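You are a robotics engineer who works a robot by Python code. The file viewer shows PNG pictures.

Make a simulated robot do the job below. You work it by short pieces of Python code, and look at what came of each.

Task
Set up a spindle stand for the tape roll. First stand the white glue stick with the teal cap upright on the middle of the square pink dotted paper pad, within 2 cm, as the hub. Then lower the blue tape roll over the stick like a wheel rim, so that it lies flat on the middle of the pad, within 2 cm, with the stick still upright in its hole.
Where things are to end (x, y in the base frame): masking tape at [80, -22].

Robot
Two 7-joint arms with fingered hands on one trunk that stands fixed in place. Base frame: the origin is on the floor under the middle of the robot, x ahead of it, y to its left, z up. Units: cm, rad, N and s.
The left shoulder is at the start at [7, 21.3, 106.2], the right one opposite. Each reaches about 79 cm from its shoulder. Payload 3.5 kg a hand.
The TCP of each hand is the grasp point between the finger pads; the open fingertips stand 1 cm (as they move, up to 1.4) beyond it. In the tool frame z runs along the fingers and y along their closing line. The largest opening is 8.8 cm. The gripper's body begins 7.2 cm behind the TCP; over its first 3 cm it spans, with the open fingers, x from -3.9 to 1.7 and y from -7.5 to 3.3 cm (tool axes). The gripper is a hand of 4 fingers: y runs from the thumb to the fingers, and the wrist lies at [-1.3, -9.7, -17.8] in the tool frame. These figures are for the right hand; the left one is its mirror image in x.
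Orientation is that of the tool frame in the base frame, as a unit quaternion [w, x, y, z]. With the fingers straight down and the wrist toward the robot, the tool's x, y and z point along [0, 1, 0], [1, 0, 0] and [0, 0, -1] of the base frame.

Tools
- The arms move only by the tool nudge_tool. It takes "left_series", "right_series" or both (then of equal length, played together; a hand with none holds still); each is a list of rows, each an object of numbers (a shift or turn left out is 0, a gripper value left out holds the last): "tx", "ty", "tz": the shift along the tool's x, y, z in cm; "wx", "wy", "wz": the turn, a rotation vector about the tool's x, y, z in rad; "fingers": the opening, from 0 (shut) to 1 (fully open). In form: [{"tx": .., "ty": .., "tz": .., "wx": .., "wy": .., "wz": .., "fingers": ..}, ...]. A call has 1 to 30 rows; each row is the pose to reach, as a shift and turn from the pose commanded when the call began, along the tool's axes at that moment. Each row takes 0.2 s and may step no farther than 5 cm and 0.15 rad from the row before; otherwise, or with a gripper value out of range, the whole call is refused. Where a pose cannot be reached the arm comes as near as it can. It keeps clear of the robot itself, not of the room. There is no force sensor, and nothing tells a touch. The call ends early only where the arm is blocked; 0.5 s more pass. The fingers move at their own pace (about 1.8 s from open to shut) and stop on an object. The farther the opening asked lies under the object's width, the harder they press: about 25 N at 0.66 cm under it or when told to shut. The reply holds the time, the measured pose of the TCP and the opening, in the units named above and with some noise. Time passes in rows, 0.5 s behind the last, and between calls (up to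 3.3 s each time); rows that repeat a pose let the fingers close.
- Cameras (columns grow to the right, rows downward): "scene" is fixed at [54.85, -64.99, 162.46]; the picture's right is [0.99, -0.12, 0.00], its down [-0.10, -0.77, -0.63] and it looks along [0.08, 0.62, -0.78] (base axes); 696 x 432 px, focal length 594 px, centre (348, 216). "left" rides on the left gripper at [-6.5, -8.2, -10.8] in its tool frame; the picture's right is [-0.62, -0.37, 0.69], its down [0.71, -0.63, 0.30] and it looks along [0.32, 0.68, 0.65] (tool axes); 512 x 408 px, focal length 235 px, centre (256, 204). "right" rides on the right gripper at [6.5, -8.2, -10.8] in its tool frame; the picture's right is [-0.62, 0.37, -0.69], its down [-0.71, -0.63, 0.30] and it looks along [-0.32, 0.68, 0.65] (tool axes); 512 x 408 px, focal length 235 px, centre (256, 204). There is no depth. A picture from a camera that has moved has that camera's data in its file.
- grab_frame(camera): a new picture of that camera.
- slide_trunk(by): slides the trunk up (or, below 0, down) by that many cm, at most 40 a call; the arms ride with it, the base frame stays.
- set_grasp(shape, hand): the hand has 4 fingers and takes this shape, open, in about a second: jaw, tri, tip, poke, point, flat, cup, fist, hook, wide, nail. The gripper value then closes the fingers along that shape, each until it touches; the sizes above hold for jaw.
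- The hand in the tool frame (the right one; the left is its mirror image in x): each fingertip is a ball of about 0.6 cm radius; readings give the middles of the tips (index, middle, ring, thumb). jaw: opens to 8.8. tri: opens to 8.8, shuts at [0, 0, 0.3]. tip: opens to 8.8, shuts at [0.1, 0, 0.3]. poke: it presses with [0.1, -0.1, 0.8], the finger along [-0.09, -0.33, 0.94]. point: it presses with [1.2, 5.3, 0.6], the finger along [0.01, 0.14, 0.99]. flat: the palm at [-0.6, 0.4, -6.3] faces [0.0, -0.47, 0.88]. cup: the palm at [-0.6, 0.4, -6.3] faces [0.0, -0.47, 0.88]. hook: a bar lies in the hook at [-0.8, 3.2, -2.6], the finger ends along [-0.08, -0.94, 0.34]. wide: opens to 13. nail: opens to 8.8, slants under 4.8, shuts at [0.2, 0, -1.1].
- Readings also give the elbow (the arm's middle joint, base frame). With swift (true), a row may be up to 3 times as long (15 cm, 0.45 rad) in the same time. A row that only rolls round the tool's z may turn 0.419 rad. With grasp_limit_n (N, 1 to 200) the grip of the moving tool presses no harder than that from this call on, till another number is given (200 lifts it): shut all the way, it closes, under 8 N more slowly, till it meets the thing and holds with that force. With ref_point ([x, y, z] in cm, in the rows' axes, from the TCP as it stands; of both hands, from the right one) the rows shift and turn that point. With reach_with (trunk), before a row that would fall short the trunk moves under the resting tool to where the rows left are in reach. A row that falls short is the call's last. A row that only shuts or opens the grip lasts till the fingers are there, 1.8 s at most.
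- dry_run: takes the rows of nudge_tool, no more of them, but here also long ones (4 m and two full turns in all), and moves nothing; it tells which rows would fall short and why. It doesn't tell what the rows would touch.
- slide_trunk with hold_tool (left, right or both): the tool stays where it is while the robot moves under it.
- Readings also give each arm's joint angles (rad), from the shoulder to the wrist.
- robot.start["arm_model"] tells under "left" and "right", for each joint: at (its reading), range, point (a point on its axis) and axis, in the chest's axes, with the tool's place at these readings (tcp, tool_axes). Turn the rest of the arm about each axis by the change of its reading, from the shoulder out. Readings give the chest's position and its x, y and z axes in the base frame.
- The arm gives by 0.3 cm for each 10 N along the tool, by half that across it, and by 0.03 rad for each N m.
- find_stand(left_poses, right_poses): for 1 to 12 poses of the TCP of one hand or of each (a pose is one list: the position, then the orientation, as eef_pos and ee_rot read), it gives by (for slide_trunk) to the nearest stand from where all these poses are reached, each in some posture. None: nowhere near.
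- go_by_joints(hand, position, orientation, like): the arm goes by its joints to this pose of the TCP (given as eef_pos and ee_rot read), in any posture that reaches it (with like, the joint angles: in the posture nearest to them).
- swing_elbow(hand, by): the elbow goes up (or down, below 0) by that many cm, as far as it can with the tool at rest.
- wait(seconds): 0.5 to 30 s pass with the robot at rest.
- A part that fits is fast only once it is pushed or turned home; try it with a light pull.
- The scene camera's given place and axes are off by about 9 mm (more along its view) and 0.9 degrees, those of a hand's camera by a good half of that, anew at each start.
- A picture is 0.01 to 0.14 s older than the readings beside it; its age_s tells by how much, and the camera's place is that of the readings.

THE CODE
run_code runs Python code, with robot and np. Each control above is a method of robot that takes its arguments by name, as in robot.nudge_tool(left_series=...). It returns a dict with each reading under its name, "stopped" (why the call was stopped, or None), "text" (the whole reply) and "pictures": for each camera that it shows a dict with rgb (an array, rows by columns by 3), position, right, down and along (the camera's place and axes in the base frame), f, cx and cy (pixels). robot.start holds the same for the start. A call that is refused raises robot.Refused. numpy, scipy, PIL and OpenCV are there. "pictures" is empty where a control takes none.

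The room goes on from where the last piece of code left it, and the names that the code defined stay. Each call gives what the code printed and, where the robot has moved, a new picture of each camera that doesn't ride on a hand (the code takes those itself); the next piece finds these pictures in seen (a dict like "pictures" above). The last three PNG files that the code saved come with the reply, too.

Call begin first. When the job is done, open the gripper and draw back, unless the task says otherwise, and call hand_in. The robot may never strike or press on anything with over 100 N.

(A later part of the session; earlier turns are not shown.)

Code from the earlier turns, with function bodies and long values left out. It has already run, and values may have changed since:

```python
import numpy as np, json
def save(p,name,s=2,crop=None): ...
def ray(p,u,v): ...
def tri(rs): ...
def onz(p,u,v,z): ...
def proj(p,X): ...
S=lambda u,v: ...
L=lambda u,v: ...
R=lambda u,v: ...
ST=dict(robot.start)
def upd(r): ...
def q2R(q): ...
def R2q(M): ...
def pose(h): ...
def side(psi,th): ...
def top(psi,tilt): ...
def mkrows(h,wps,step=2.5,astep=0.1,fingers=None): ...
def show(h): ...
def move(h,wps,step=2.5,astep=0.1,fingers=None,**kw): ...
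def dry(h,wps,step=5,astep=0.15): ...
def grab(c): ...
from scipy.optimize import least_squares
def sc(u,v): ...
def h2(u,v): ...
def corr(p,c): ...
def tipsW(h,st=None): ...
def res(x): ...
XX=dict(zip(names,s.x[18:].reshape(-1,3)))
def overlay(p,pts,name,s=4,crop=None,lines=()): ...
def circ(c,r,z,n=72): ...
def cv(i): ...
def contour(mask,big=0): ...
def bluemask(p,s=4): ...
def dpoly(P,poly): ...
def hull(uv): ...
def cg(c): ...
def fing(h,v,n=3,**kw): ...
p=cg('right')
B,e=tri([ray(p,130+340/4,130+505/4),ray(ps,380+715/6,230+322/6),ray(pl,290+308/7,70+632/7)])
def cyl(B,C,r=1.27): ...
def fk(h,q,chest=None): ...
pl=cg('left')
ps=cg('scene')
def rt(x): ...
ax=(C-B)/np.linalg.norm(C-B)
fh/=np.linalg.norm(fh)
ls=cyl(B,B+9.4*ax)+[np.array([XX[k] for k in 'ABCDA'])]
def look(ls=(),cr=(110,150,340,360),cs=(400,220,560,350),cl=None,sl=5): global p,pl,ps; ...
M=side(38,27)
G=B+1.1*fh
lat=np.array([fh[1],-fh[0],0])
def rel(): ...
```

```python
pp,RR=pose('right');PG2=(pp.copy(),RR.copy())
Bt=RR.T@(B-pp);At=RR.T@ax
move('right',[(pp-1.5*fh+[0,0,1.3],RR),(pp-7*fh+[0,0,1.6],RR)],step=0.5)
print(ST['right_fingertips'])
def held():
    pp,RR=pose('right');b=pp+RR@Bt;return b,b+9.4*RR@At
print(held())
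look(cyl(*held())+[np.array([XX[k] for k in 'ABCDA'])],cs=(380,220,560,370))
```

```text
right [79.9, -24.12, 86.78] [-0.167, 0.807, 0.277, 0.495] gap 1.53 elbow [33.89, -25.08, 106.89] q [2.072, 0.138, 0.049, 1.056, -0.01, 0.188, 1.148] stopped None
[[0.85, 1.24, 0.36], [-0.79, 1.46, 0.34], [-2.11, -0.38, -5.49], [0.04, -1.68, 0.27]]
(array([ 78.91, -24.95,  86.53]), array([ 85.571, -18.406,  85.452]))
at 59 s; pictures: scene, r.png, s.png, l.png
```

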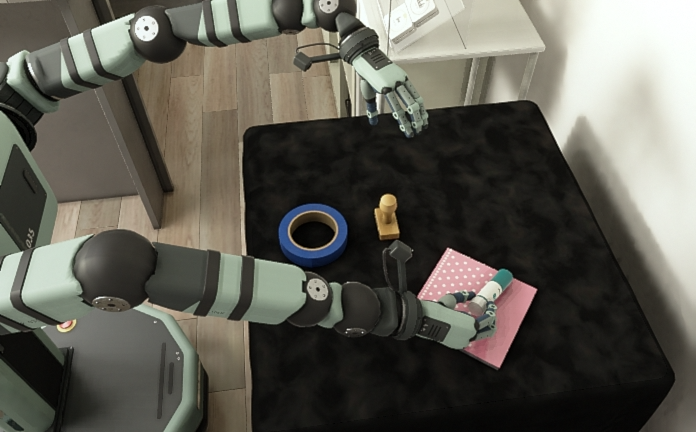

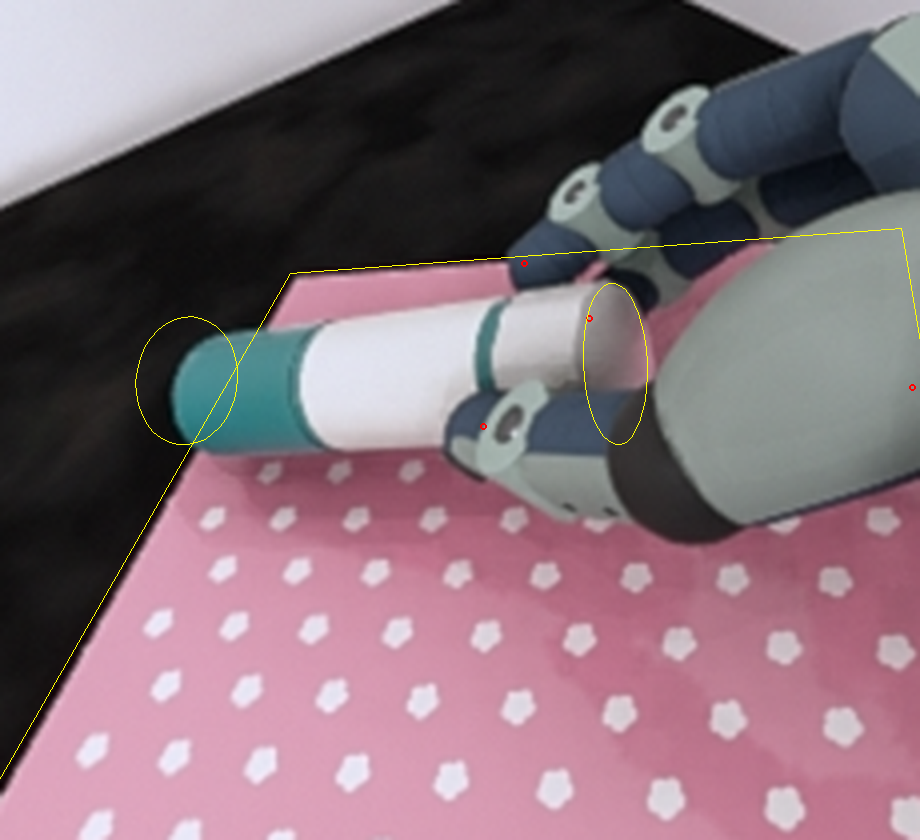

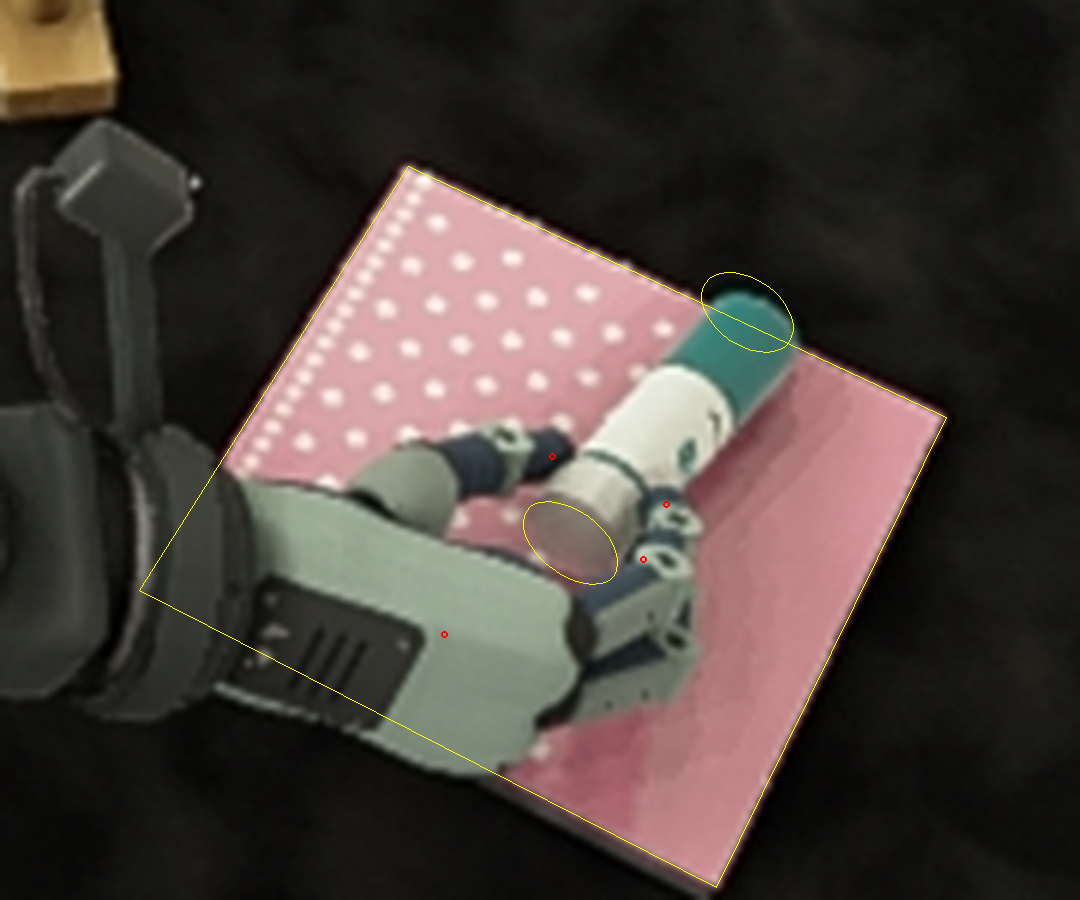

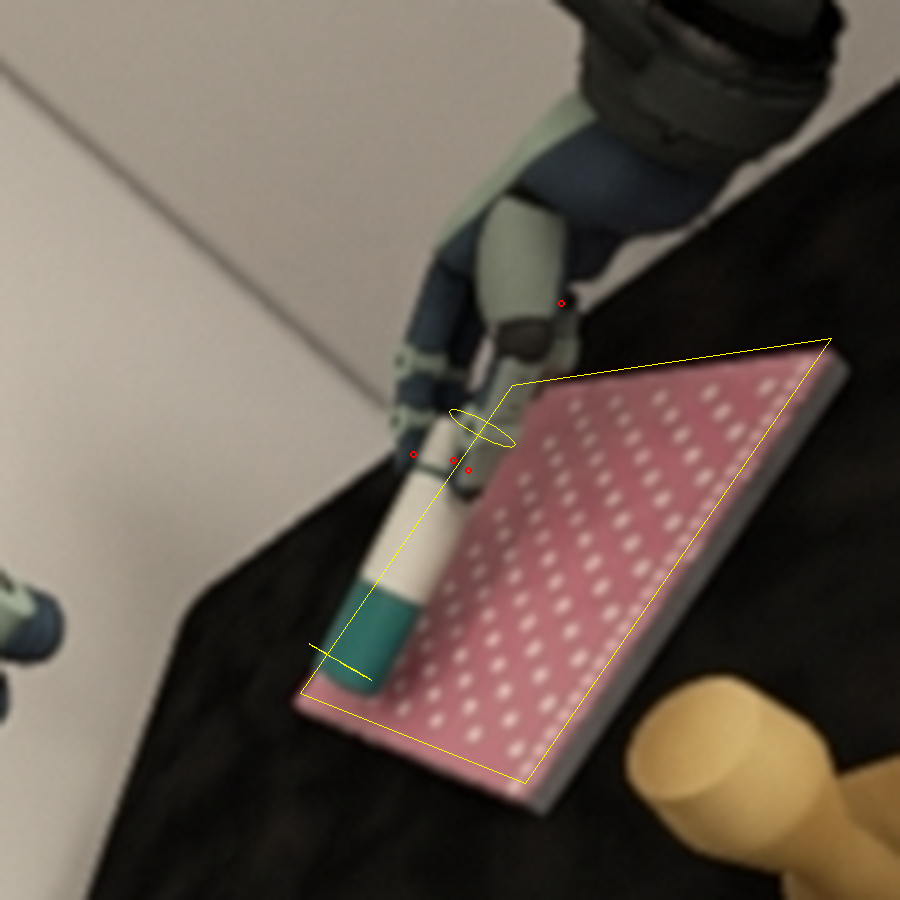

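```python
for uv in [(570,255),(440,445),(340,598),(110,630)]: print('table edge',onz(cv(2),uv[0]/2,uv[1]/2,82.65))
for uv in [(245,130),(245,300),(250,431),(675,378),(535,101)]: print('table edge s',onz(cv(0),*uv,82.65))
pp,RR=pose('right')
move('right',[([73,-29,86.7],RR),([66,-31,86.5],RR)],step=0.7)
print(ST['right_fingertips'])
look(cyl(*held())+[np.array([XX[k] for k in 'ABCDA'])],cs=(320,260,500,410))
```

```text
table edge [101.867 -37.159  82.65 ]
table edge [ 61.731 -37.176  82.65 ]
table edge [ 47.025 -37.461  82.65 ]
table edge [ 39.413 -28.201  82.65 ]
table edge s [46.364 21.808 82.65 ]
table edge s [ 45.374 -16.42   82.65 ]
table edge s [ 45.511 -36.711  82.65 ]
table edge s [105.346 -37.18   82.65 ]
table edge s [105.194  22.746  82.65 ]
right [66.14, -30.82, 86.26] [-0.167, 0.807, 0.277, 0.495] gap 1.52 elbow [26.73, -31.42, 115.05] q [2.447, 0.335, -0.157, 1.772, -0.25, 0.52, 0.895] stopped None
[[0.69, 1.33, 0.32], [-0.79, 1.46, 0.34], [-2.11, -0.38, -5.49], [0.04, -1.68, 0.27]]
at 64 s; pictures: scene, r.png, s.png, l.png
```

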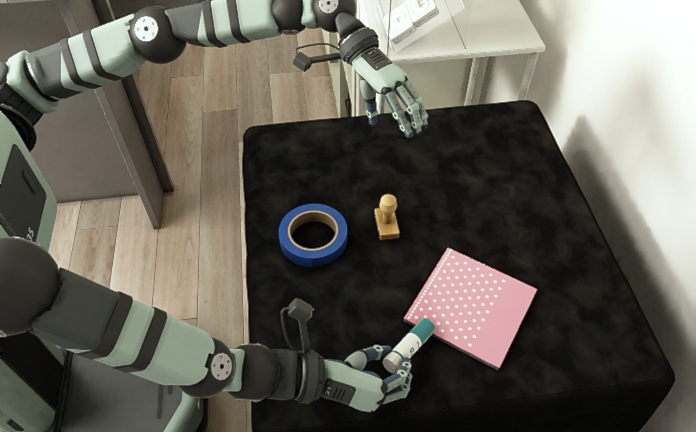

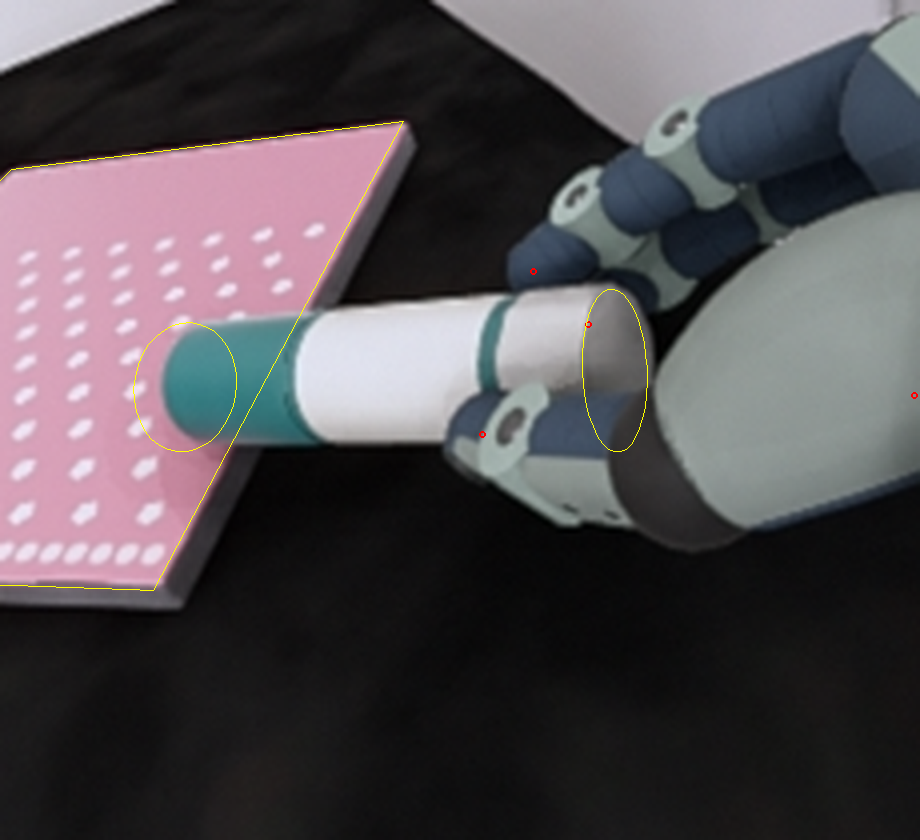

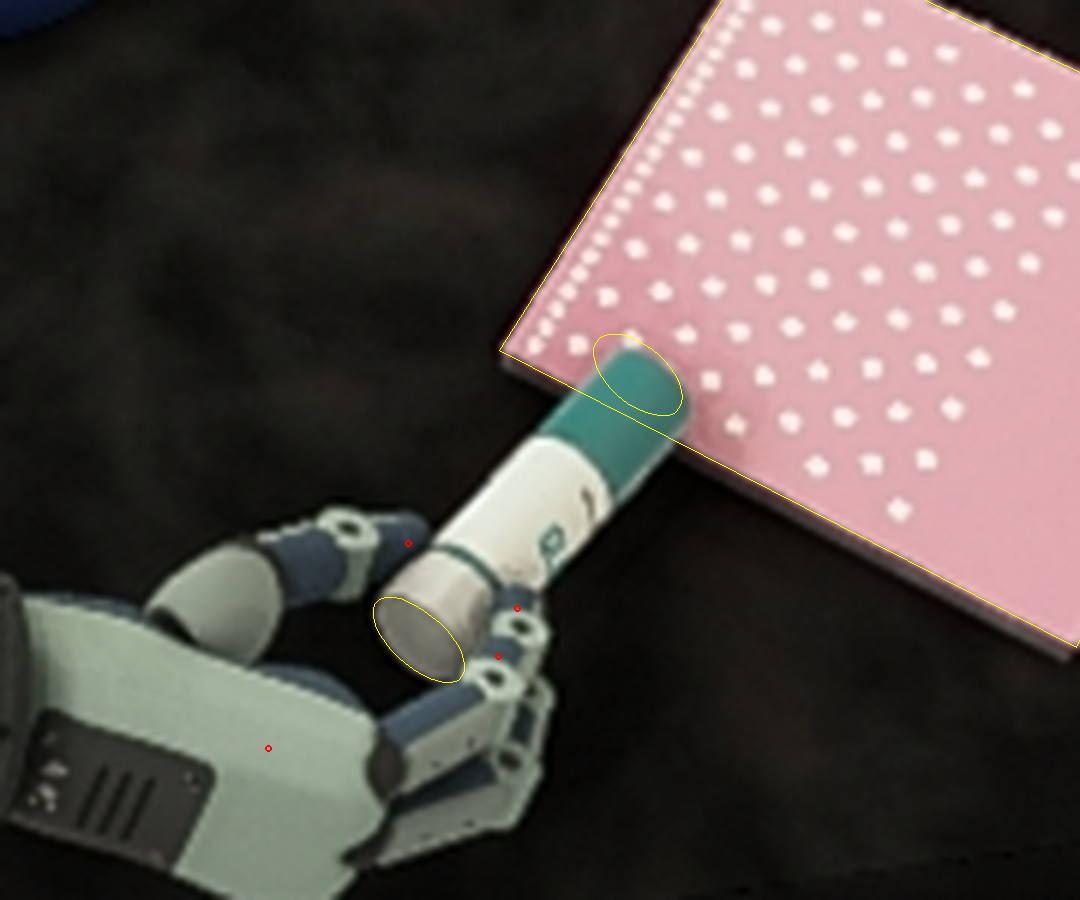

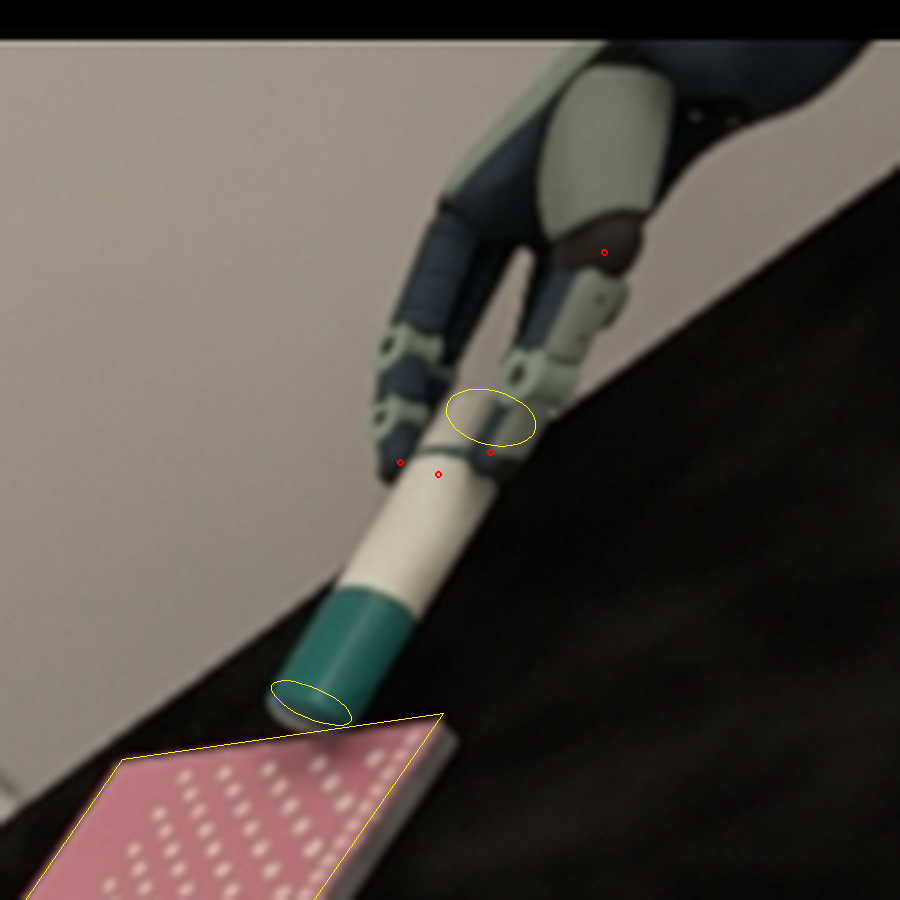

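```python
pp,RR=pose('right')
w=[([61.5,-30,85.7],RR),([57.5,-25.5,85.0],RR),([57.5,-25.5,84.4],RR)]
r=dry('right',w)
if 'every row' in r['text']:
    move('right',w[:2],step=0.6);move('right',w[2:],step=0.2)
print(ST['right_fingertips'],tipsW('right'))
look(cyl(*held())+[np.array([XX[k] for k in 'ABCDA'])],cs=(260,250,440,400))
```

```text
every row is in reach
right fingertips at the last pose, as now bent (base frame): [[58.7, -26.3, 85.0], [58.3, -26.8, 83.7], [52.6, -28.9, 85.2], [56.6, -24.1, 84.4]]
right [57.54, -25.64, 85.18] [-0.168, 0.807, 0.275, 0.495] gap 1.52 elbow [24.36, -29.9, 118.05] q [2.59, 0.278, -0.147, 2.189, -0.22, 0.799, 0.885] stopped None
right [57.48, -25.49, 84.44] [-0.167, 0.807, 0.276, 0.495] gap 1.52 elbow [24.77, -30.07, 117.75] q [2.566, 0.284, -0.147, 2.19, -0.237, 0.824, 0.866] stopped None
[[0.69, 1.33, 0.32], [-0.79, 1.46, 0.34], [-2.11, -0.38, -5.49], [0.04, -1.68, 0.27]] [[ 58.765 -26.176  84.914]
 [ 58.329 -26.683  83.587]
 [ 52.614 -28.759  85.053]
 [ 56.659 -24.002  84.347]]
at 70 s; pictures: scene, r.png, s.png, l.png
```

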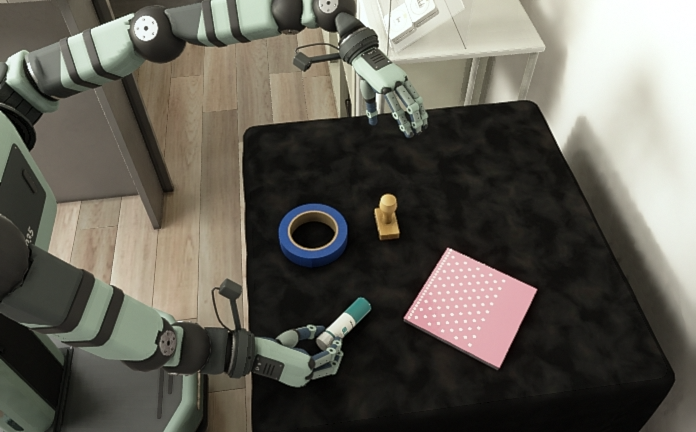

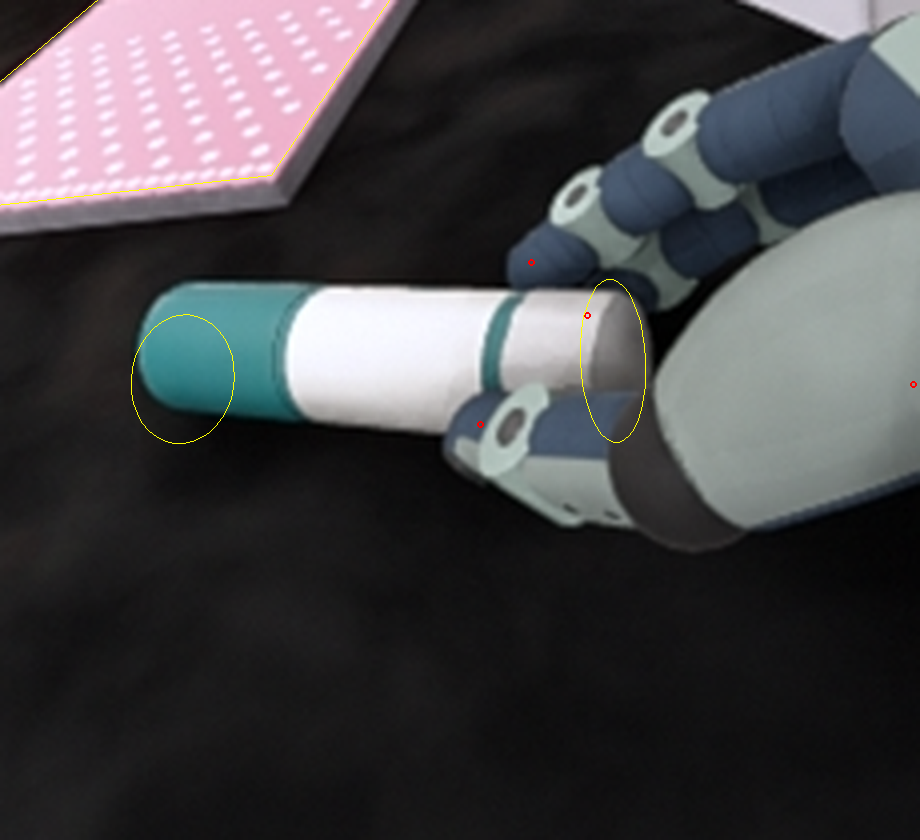

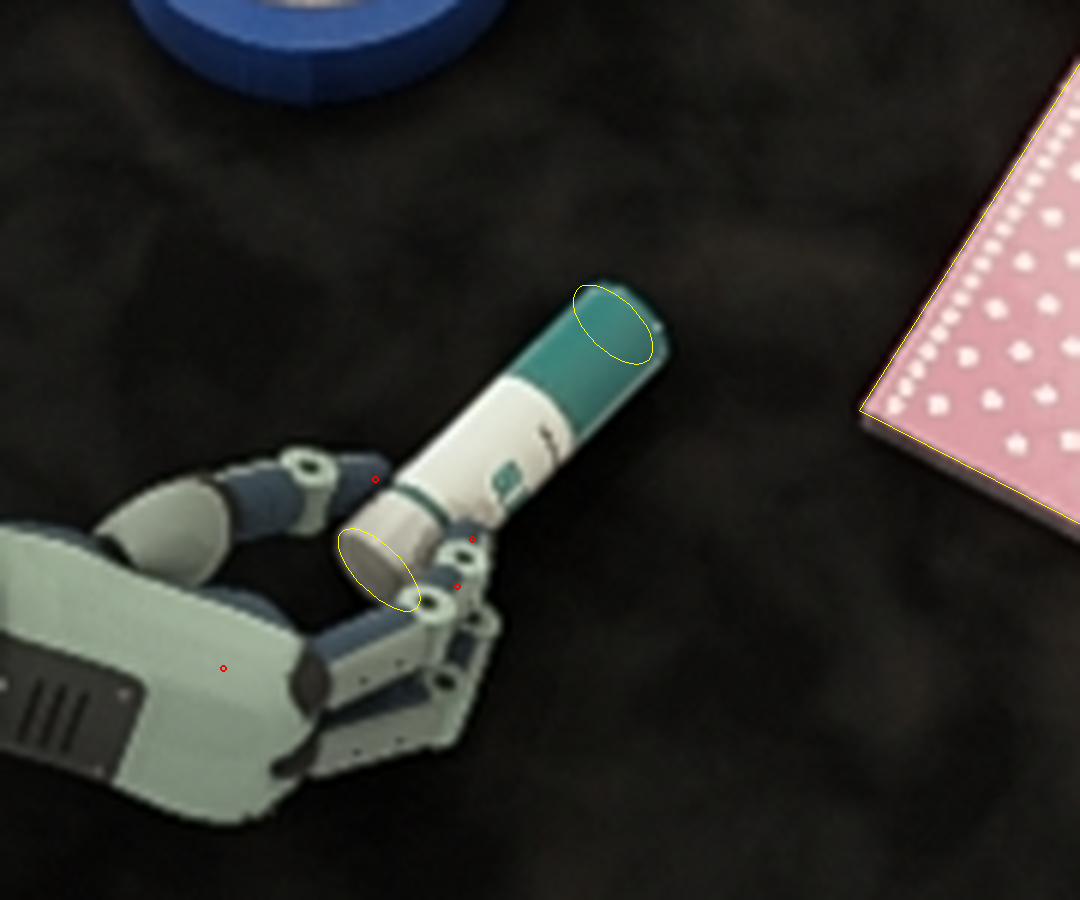

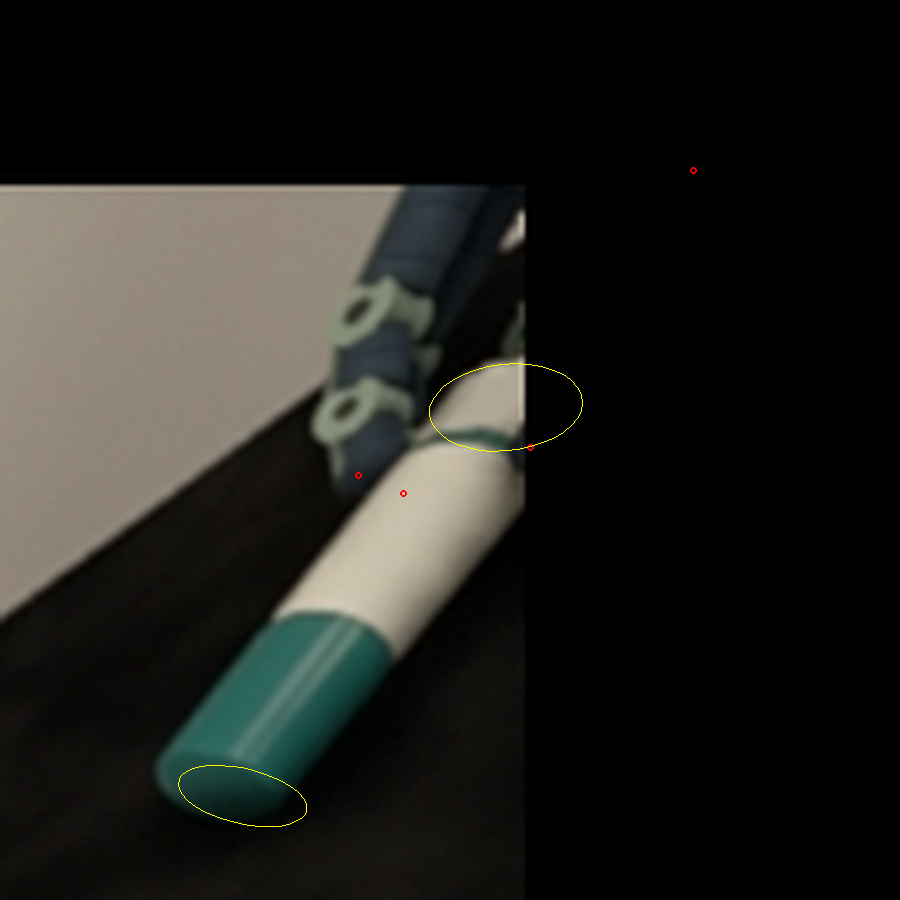

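```python
upd(robot.nudge_tool(right_series=[{'tx':-0.18,'tz':0.09}]*2));show('right')
upd(robot.nudge_tool(right_series=[{'fingers':v} for v in (0.2,0.25,0.3,0.35,0.4,0.45,0.5,0.5)]));show('right')
pp,RR=pose('right')
move('right',[(pp-1*fh+[0,0,3],RR),(pp+[0,0,9],RR)],step=1)
upd(robot.slide_trunk(by=8,hold_tool='both'));show('right');show('left')
move('left',[([62,5,101],top(-75,20))])
look([],cr=(60,200,360,408),cs=(280,260,440,390),cl=(256,0,512,250),sl=4)
```

```text
right [57.54, -25.55, 84.18] [-0.168, 0.807, 0.275, 0.496] gap 1.52 elbow [25.14, -30.19, 117.69] q [2.559, 0.286, -0.147, 2.189, -0.243, 0.827, 0.86] stopped None
right [57.54, -25.54, 84.17] [-0.168, 0.806, 0.276, 0.495] gap 4.19 elbow [25.14, -30.19, 117.69] q [2.559, 0.286, -0.147, 2.189, -0.241, 0.826, 0.86] stopped None
right [57.3, -25.47, 93.1] [-0.168, 0.807, 0.276, 0.494] gap 4.23 elbow [18.18, -27.79, 122.28] q [2.843, 0.206, -0.152, 2.19, -0.113, 0.559, 1.012] stopped None
right [57.4, -25.41, 93.02] [-0.169, 0.807, 0.276, 0.495] gap 4.23 elbow [24.31, -29.48, 126.19] q [2.594, 0.267, -0.152, 2.196, -0.225, 0.801, 0.89] stopped None
left [71.08, 2.94, 97.91] [0.21, 0.943, 0.253, 0.057] gap 8.75 elbow [35.15, 25.26, 111.29] q [1.915, 0.209, 0.801, 0.709, -0.19, -0.754, -0.991] stopped None
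left [62.04, 4.85, 101.41] [0.17, 0.976, 0.13, 0.026] gap 8.75 elbow [31.39, 30.65, 117.45] q [2.169, 0.372, 0.707, 1.096, -0.26, -0.885, -1.045] stopped None
at 80 s; pictures: scene, r.png, s.png, l.png
```

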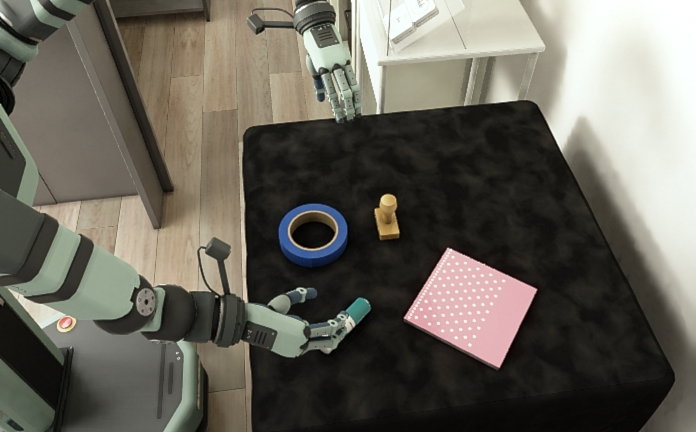

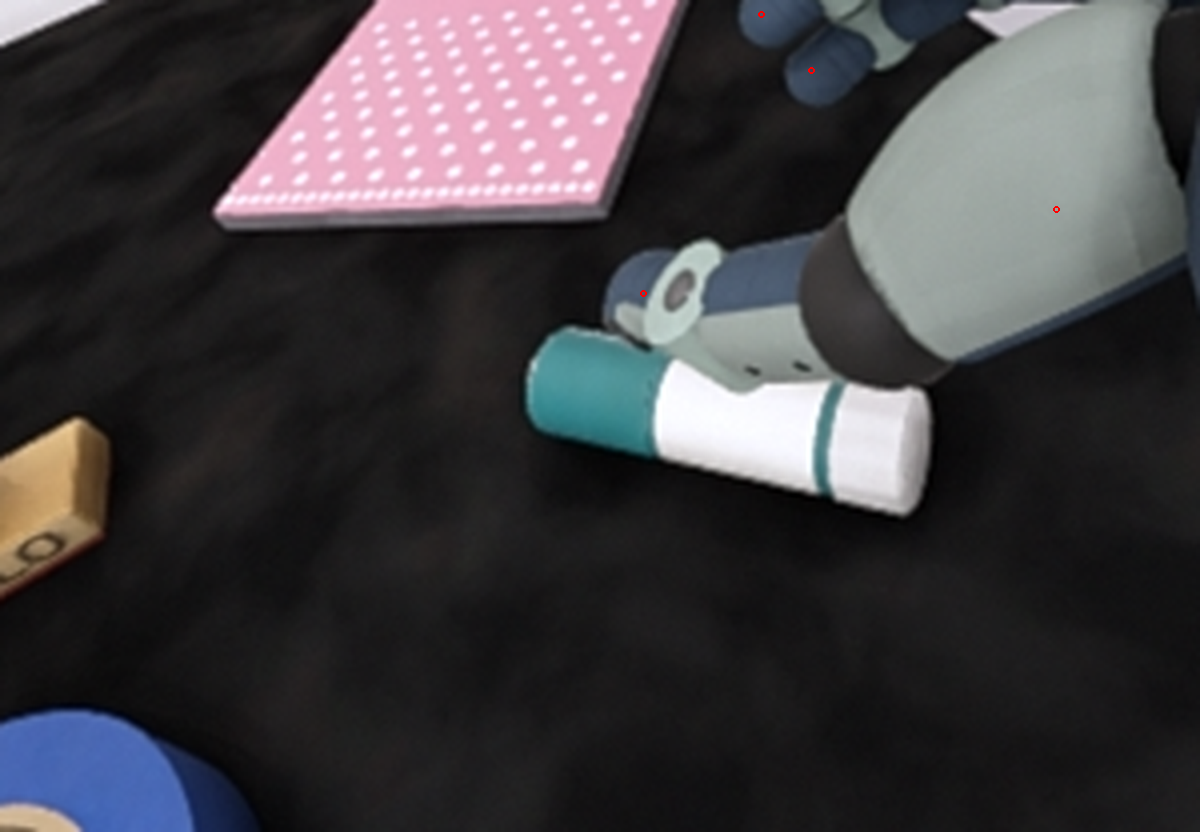

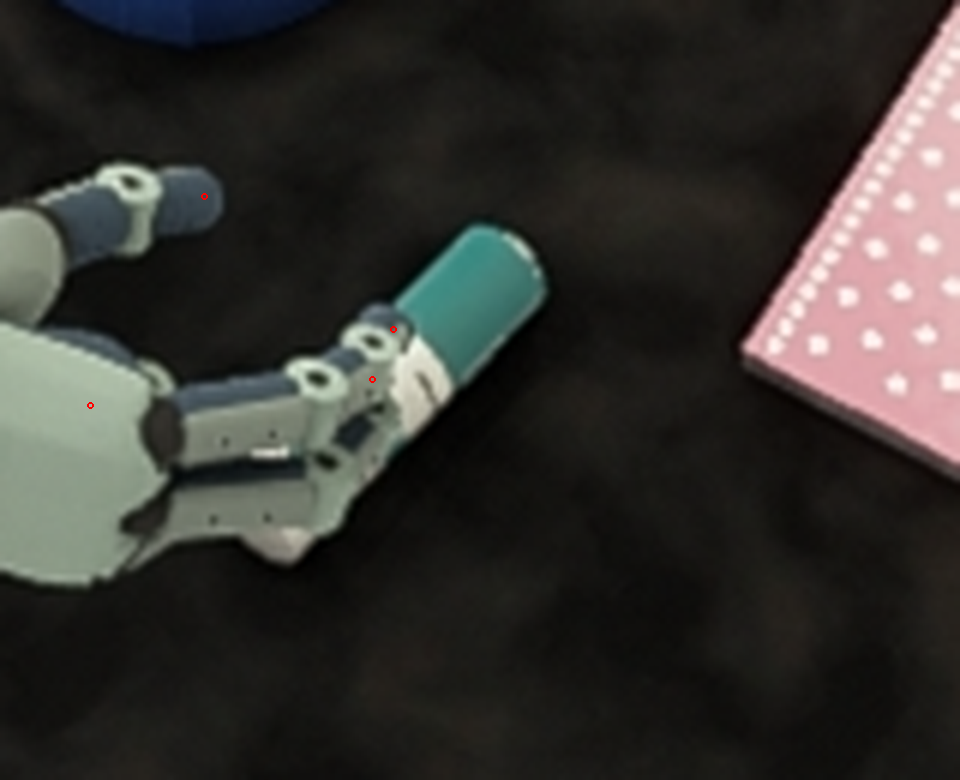

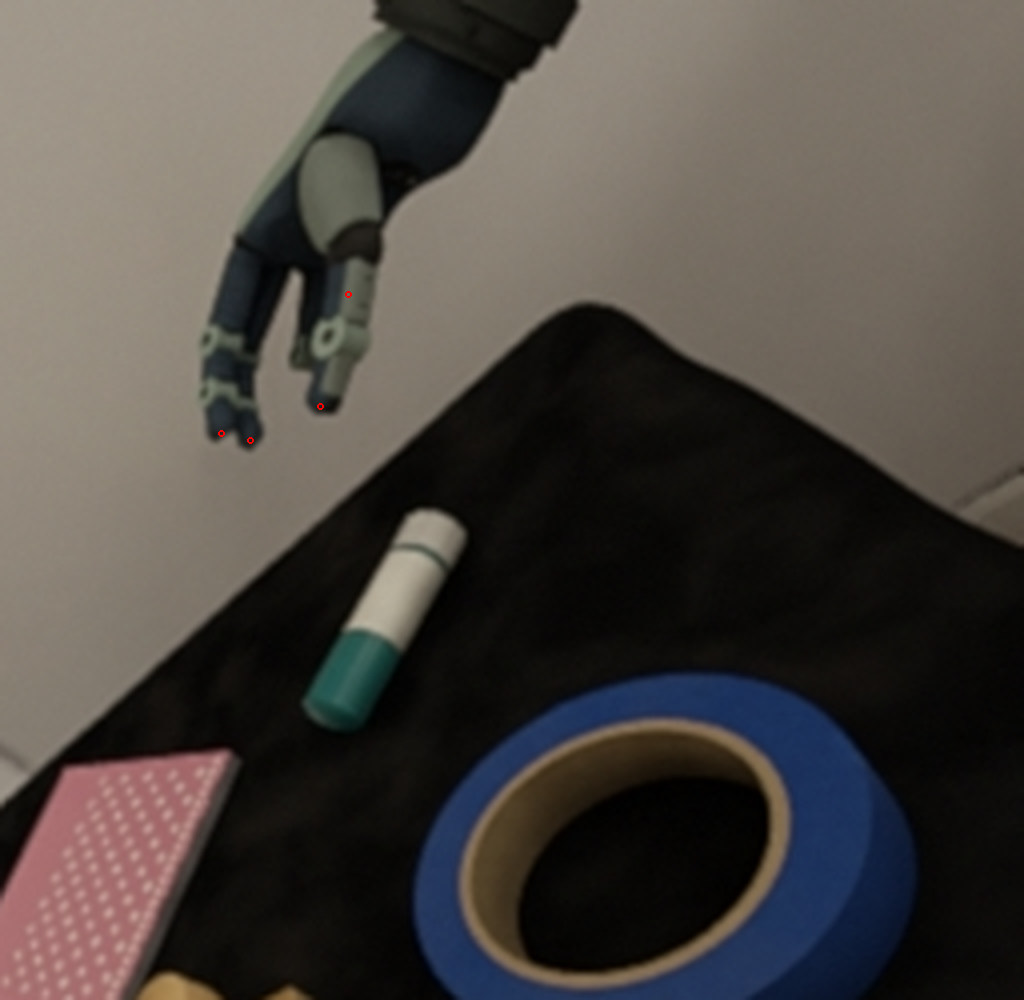

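```python
def edgepts(q,B,C,r=1.28,n=90,span=5):
    # silhouette points near the predicted outline: strongest bright->dark step along the normal
    from scipy.ndimage import map_coordinates
    h=hull(proj(q,np.concatenate(cyl(B,C,r))));cen=h[:-1].mean(0)
    seg=np.linalg.norm(np.diff(h,axis=0),axis=1);cs=np.r_[0,np.cumsum(seg)];out=[]
    im=q['rgb'].astype(float).max(2)
    for s in np.linspace(0,cs[-1],n,endpoint=False):
        i=np.searchsorted(cs,s,'right')-1;t=(h[i+1]-h[i])/seg[i];P=h[i]+t*(s-cs[i]);nn=np.array([t[1],-t[0]])
        if nn@(P-cen)<0: nn=-nn
        d=np.arange(-span,span+.01,.25);uv=P+d[:,None]*nn
        v=map_coordinates(im,[uv[:,1]-.5,uv[:,0]-.5],order=1)
        if v[-4:].mean()<50 and v[:4].mean()>v[-4:].mean()+25:
            g=np.diff(v);k=g.argmin();w=np.clip(-g,0,None)*(np.abs(np.arange(len(g))-k)<6);out.append(P+nn*((w*(d[:-1]+.125)).sum()/w.sum()))
    return np.array(out)
B=tri([ray(p,60+912/4,200+452/4),ray(pl,256+437/4,532/4)])[0];C=tri([ray(p,60+562/4,200+378/4),ray(pl,256+333/4,712/4),ray(ps,280+505/6,260+262/6)])[0];print(B,C)
for it in range(2):
    D=[(q,edgepts(q,B,C,span=4)) for q in (p,pl,ps)]
    def rs(x): return np.concatenate([dpoly(P,hull(proj(q,np.concatenate(cyl(x[:3],x[3:6],x[6]))))) for q,P in D if len(P)]+[[(x[2]-x[5])*10]])
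    t=least_squares(rs,np.r_[B,C,1.28],loss='soft_l1',f_scale=0.4);B,C=t.x[:3],t.x[3:6];print(t.x,np.median(t.fun),[len(P) for q,P in D],np.linalg.norm(C-B))
ax=(C-B)/np.linalg.norm(C-B);psi=np.degrees(np.arctan2(ax[1],ax[0]));print(psi)
overlay(p,[],'r.png',5,(160,250,320,350),cyl(B,C));overlay(pl,[],'l.png',7,(300,110,400,200),cyl(B,C))
G=B+5.0*ax;G[2]=83.85;M1=side(psi,100)
dry('right',[([*G[:2],96],side(psi,60)),([*G[:2],92],M1),(G,M1),(G+[0,0,7],M1),(G+[0,0,7],side(psi,55)),(G+[0,0,7],side(psi,10)),([80,-22,90],side(psi,10)),([80,-22,88.4],side(psi,10))],step=8,astep=0.4)
```

```text
[ 56.39 -26.29  83.61] [ 63.44 -20.13  83.68]
[ 56.365 -26.381  83.657  63.476 -20.106  83.699   1.297] 0.23753503166654846 [69, 90, 71] 9.483767730957151
[ 56.364 -26.381  83.662  63.475 -20.106  83.693   1.297] 0.24059410101652645 [70, 90, 73] 9.483477302266621
41.42327700686897
every row is in reach
right fingertips at the last pose, as now bent (base frame): [[82.2, -23.7, 89.0], [82.0, -23.8, 87.5], [75.9, -24.9, 87.1], [78.3, -19.6, 88.3]]
at 80 s; pictures: scene, r.png, l.png
```

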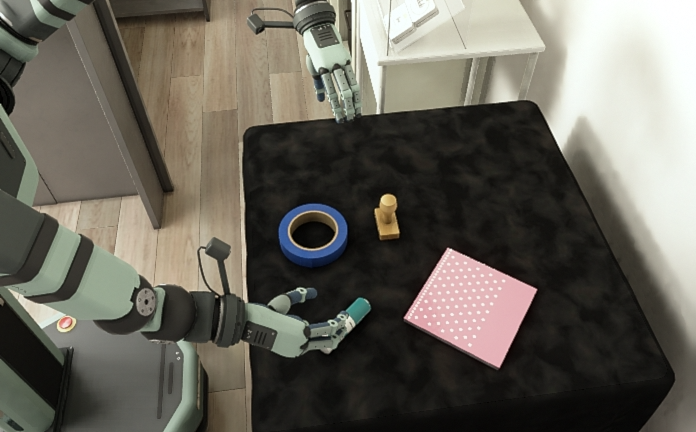

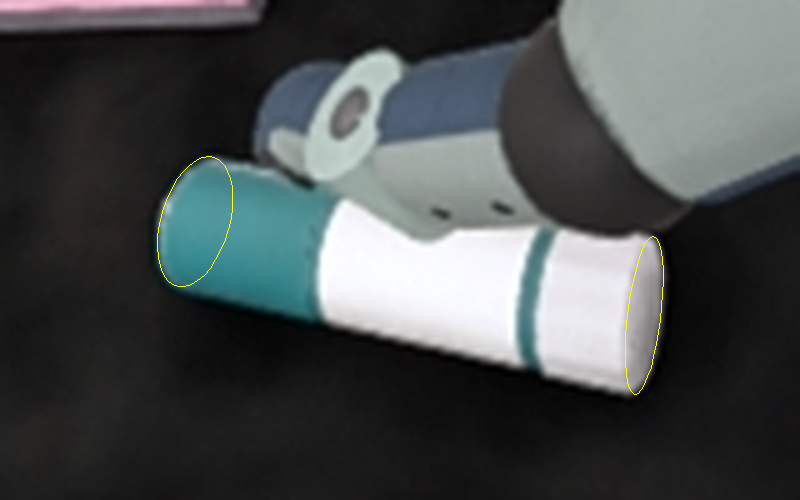

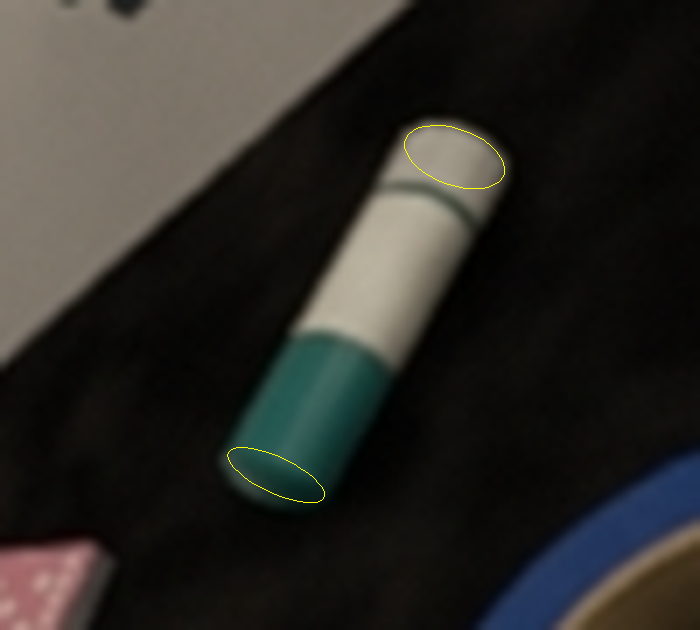

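```python
G=B+4.9*ax;G[2]=83.65;M1=side(psi,100)
move('right',[([*G[:2],95],side(psi,60)),([*G[:2],91],M1)],fingers=0.5)
move('right',[(G+[0,0,3],M1)],step=1)
fh=np.array([ax[0],ax[1],0]);fh/=np.linalg.norm(fh);lat=np.array([fh[1],-fh[0],0])
rel();look(cyl(B,C),cr=(130,160,380,380),cs=(270,240,420,380))
```

```text
right [60.21, -23.08, 90.92] [0.033, 0.931, 0.354, -0.081] gap 4.23 elbow [28.96, -13.25, 121.43] q [2.361, -0.278, 0.002, 1.379, 0.578, -0.667, 0.574] stopped None
right [59.86, -23.06, 86.75] [0.034, 0.931, 0.354, -0.081] gap 4.23 elbow [30.2, -13.44, 120.06] q [2.295, -0.272, 0.021, 1.417, 0.581, -0.574, 0.63] stopped None
tips along,lat,z
 [[ 5.397  2.574 86.239]
 [ 3.91   2.599 86.503]
 [ 3.579 -0.831 91.79 ]
 [ 4.737 -3.054 86.4  ]]
at 85 s; pictures: scene, r.png, s.png, l.png
```

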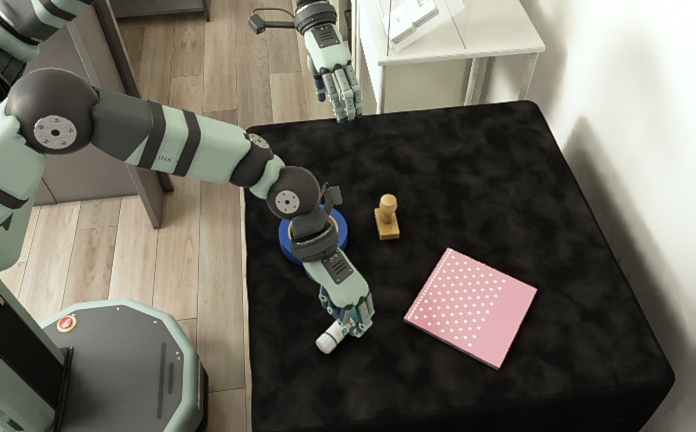

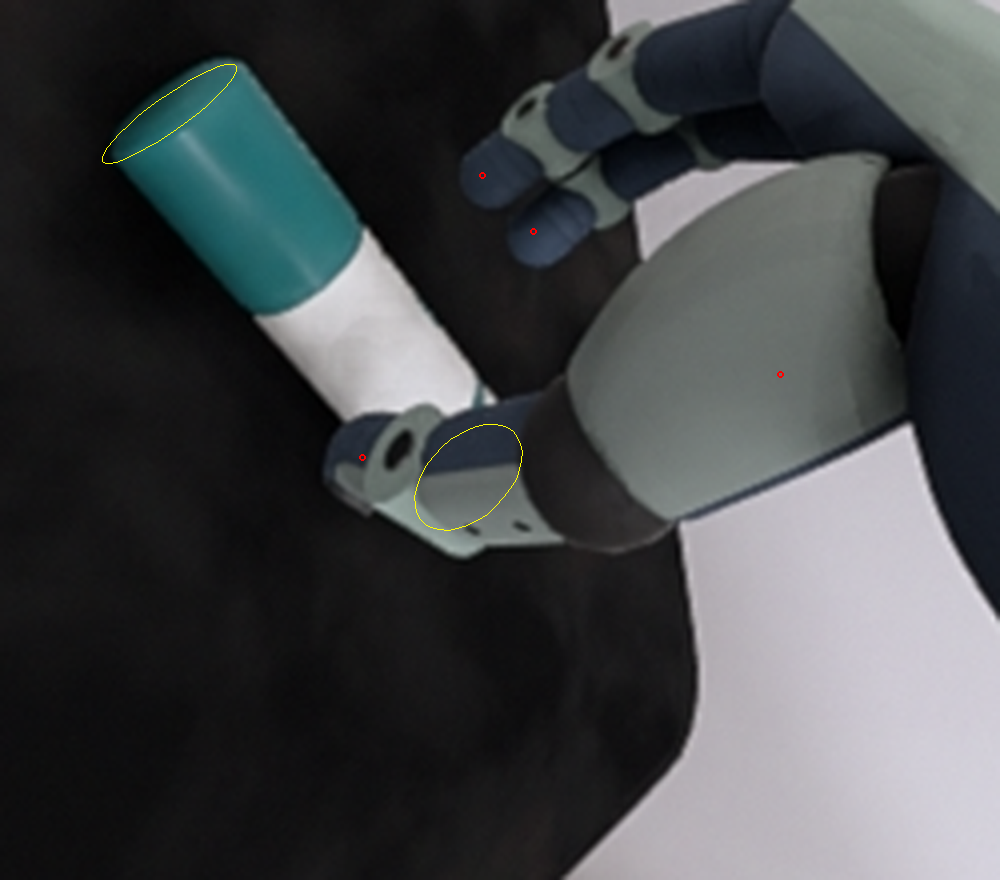

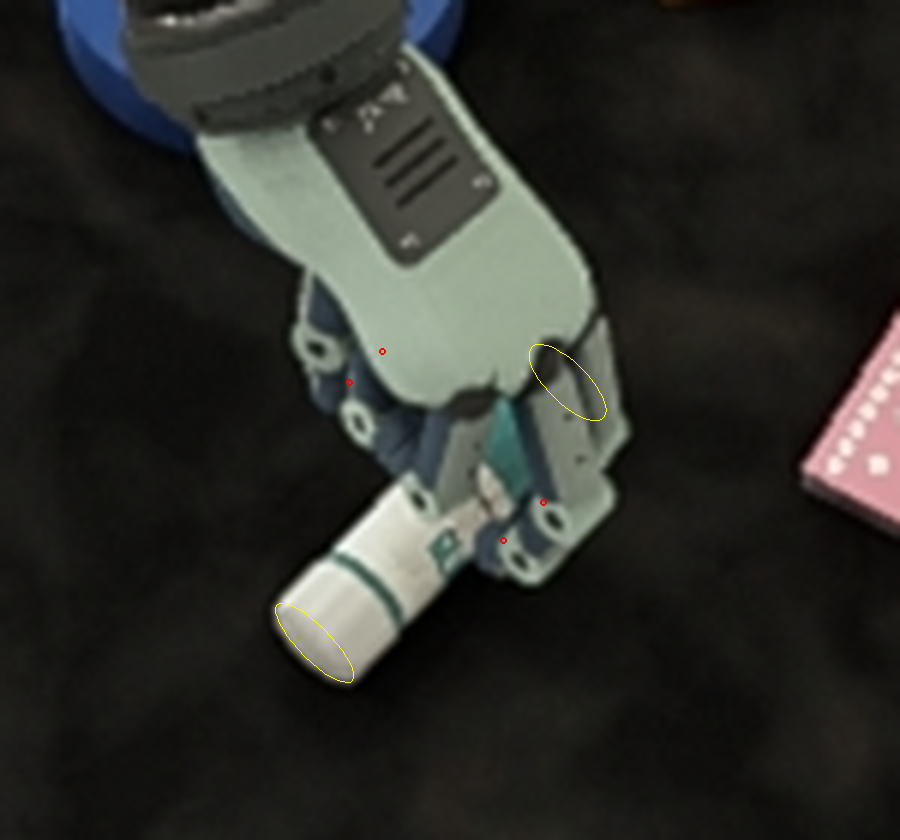

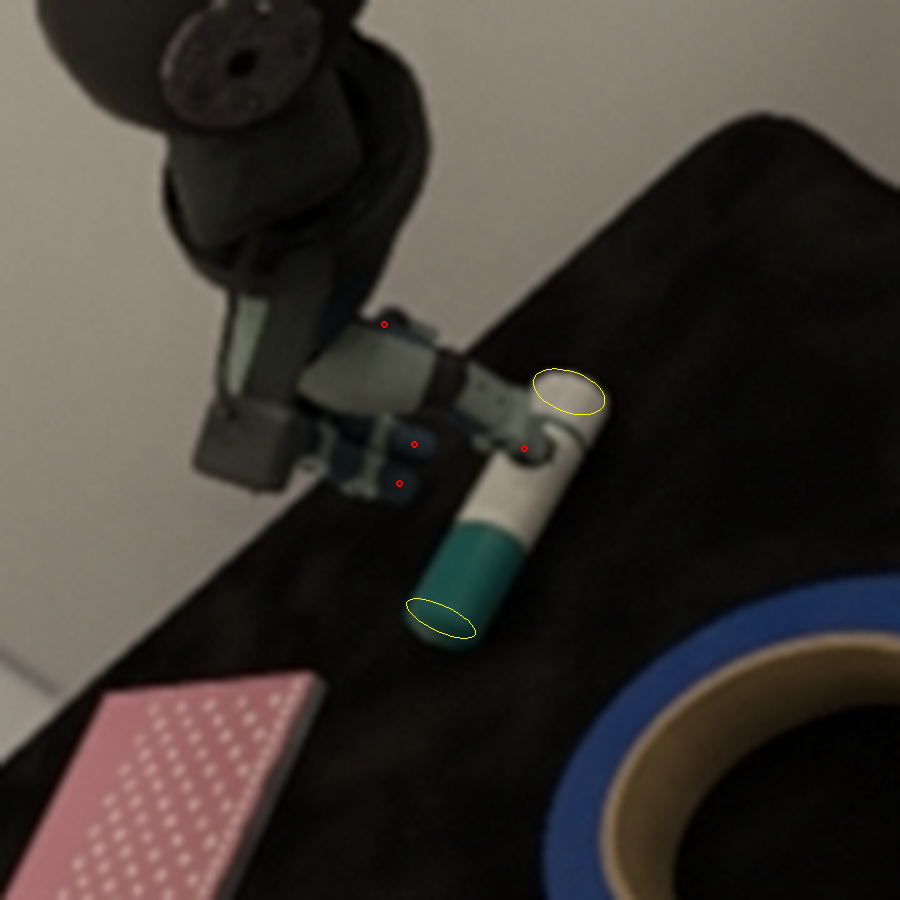

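```python
G=B+5.0*ax+0.1*lat;G[2]=83.65
move('right',[(G+[0,0,0.6],M1)],step=0.6)
move('right',[(G,M1)],step=0.2);rel()
fing('right',0.37,3);rel()
fing('right',0.0,8,grasp_limit_n=7)
fing('right',0.0,3,grasp_limit_n=10);rel()
look(cyl(B,C),cr=(130,130,380,380),cs=(270,240,420,380))
```

```text
right [60.27, -23.24, 83.93] [0.029, 0.933, 0.35, -0.082] gap 4.23 elbow [31.68, -13.56, 118.45] q [2.227, -0.264, 0.016, 1.389, 0.581, -0.545, 0.653] stopped None
right [60.11, -23.25, 83.86] [0.029, 0.933, 0.35, -0.082] gap 4.23 elbow [31.57, -13.44, 118.51] q [2.224, -0.264, 0.017, 1.393, 0.583, -0.538, 0.658] stopped None
tips along,lat,z
 [[ 5.433  2.883 83.325]
 [ 3.946  2.895 83.586]
 [ 3.638 -0.489 88.904]
 [ 4.828 -2.75  83.536]]
right [60.11, -23.25, 83.87] [0.029, 0.933, 0.351, -0.082] gap 3.35 elbow [31.57, -13.44, 118.51] q [2.224, -0.264, 0.017, 1.395, 0.583, -0.538, 0.658] stopped None
[[0.74, 2.34, 0.41], [-0.79, 2.17, 0.36], [-2.1, -0.63, -4.75], [-0.05, -2.31, 0.24]]
tips along,lat,z
 [[ 5.53   2.472 83.33 ]
 [ 4.032  2.297 83.645]
 [ 3.637 -0.486 88.914]
 [ 4.798 -2.18  83.65 ]]
right [60.12, -23.25, 83.86] [0.028, 0.933, 0.35, -0.081] gap 2.19 elbow [31.57, -13.44, 118.51] q [2.224, -0.264, 0.017, 1.395, 0.583, -0.538, 0.658] stopped None
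[[0.62, 1.53, 0.32], [-0.72, 1.61, 0.25], [-2.08, -0.47, -5.47], [0.05, -1.75, 0.17]]
right [60.11, -23.25, 83.86] [0.028, 0.933, 0.35, -0.081] gap 2.07 elbow [31.57, -13.44, 118.51] q [2.224, -0.264, 0.017, 1.395, 0.583, -0.538, 0.658] stopped None
[[0.62, 1.53, 0.32], [-0.86, 1.47, 0.29], [-2.15, -0.45, -5.55], [-0.03, -1.62, 0.17]]
tips along,lat,z
 [[ 5.428  1.662 83.432]
 [ 3.975  1.596 83.715]
 [ 3.712 -0.299 89.697]
 [ 4.831 -1.49  83.705]]
at 91 s; pictures: scene, r.png, s.png, l.png
```

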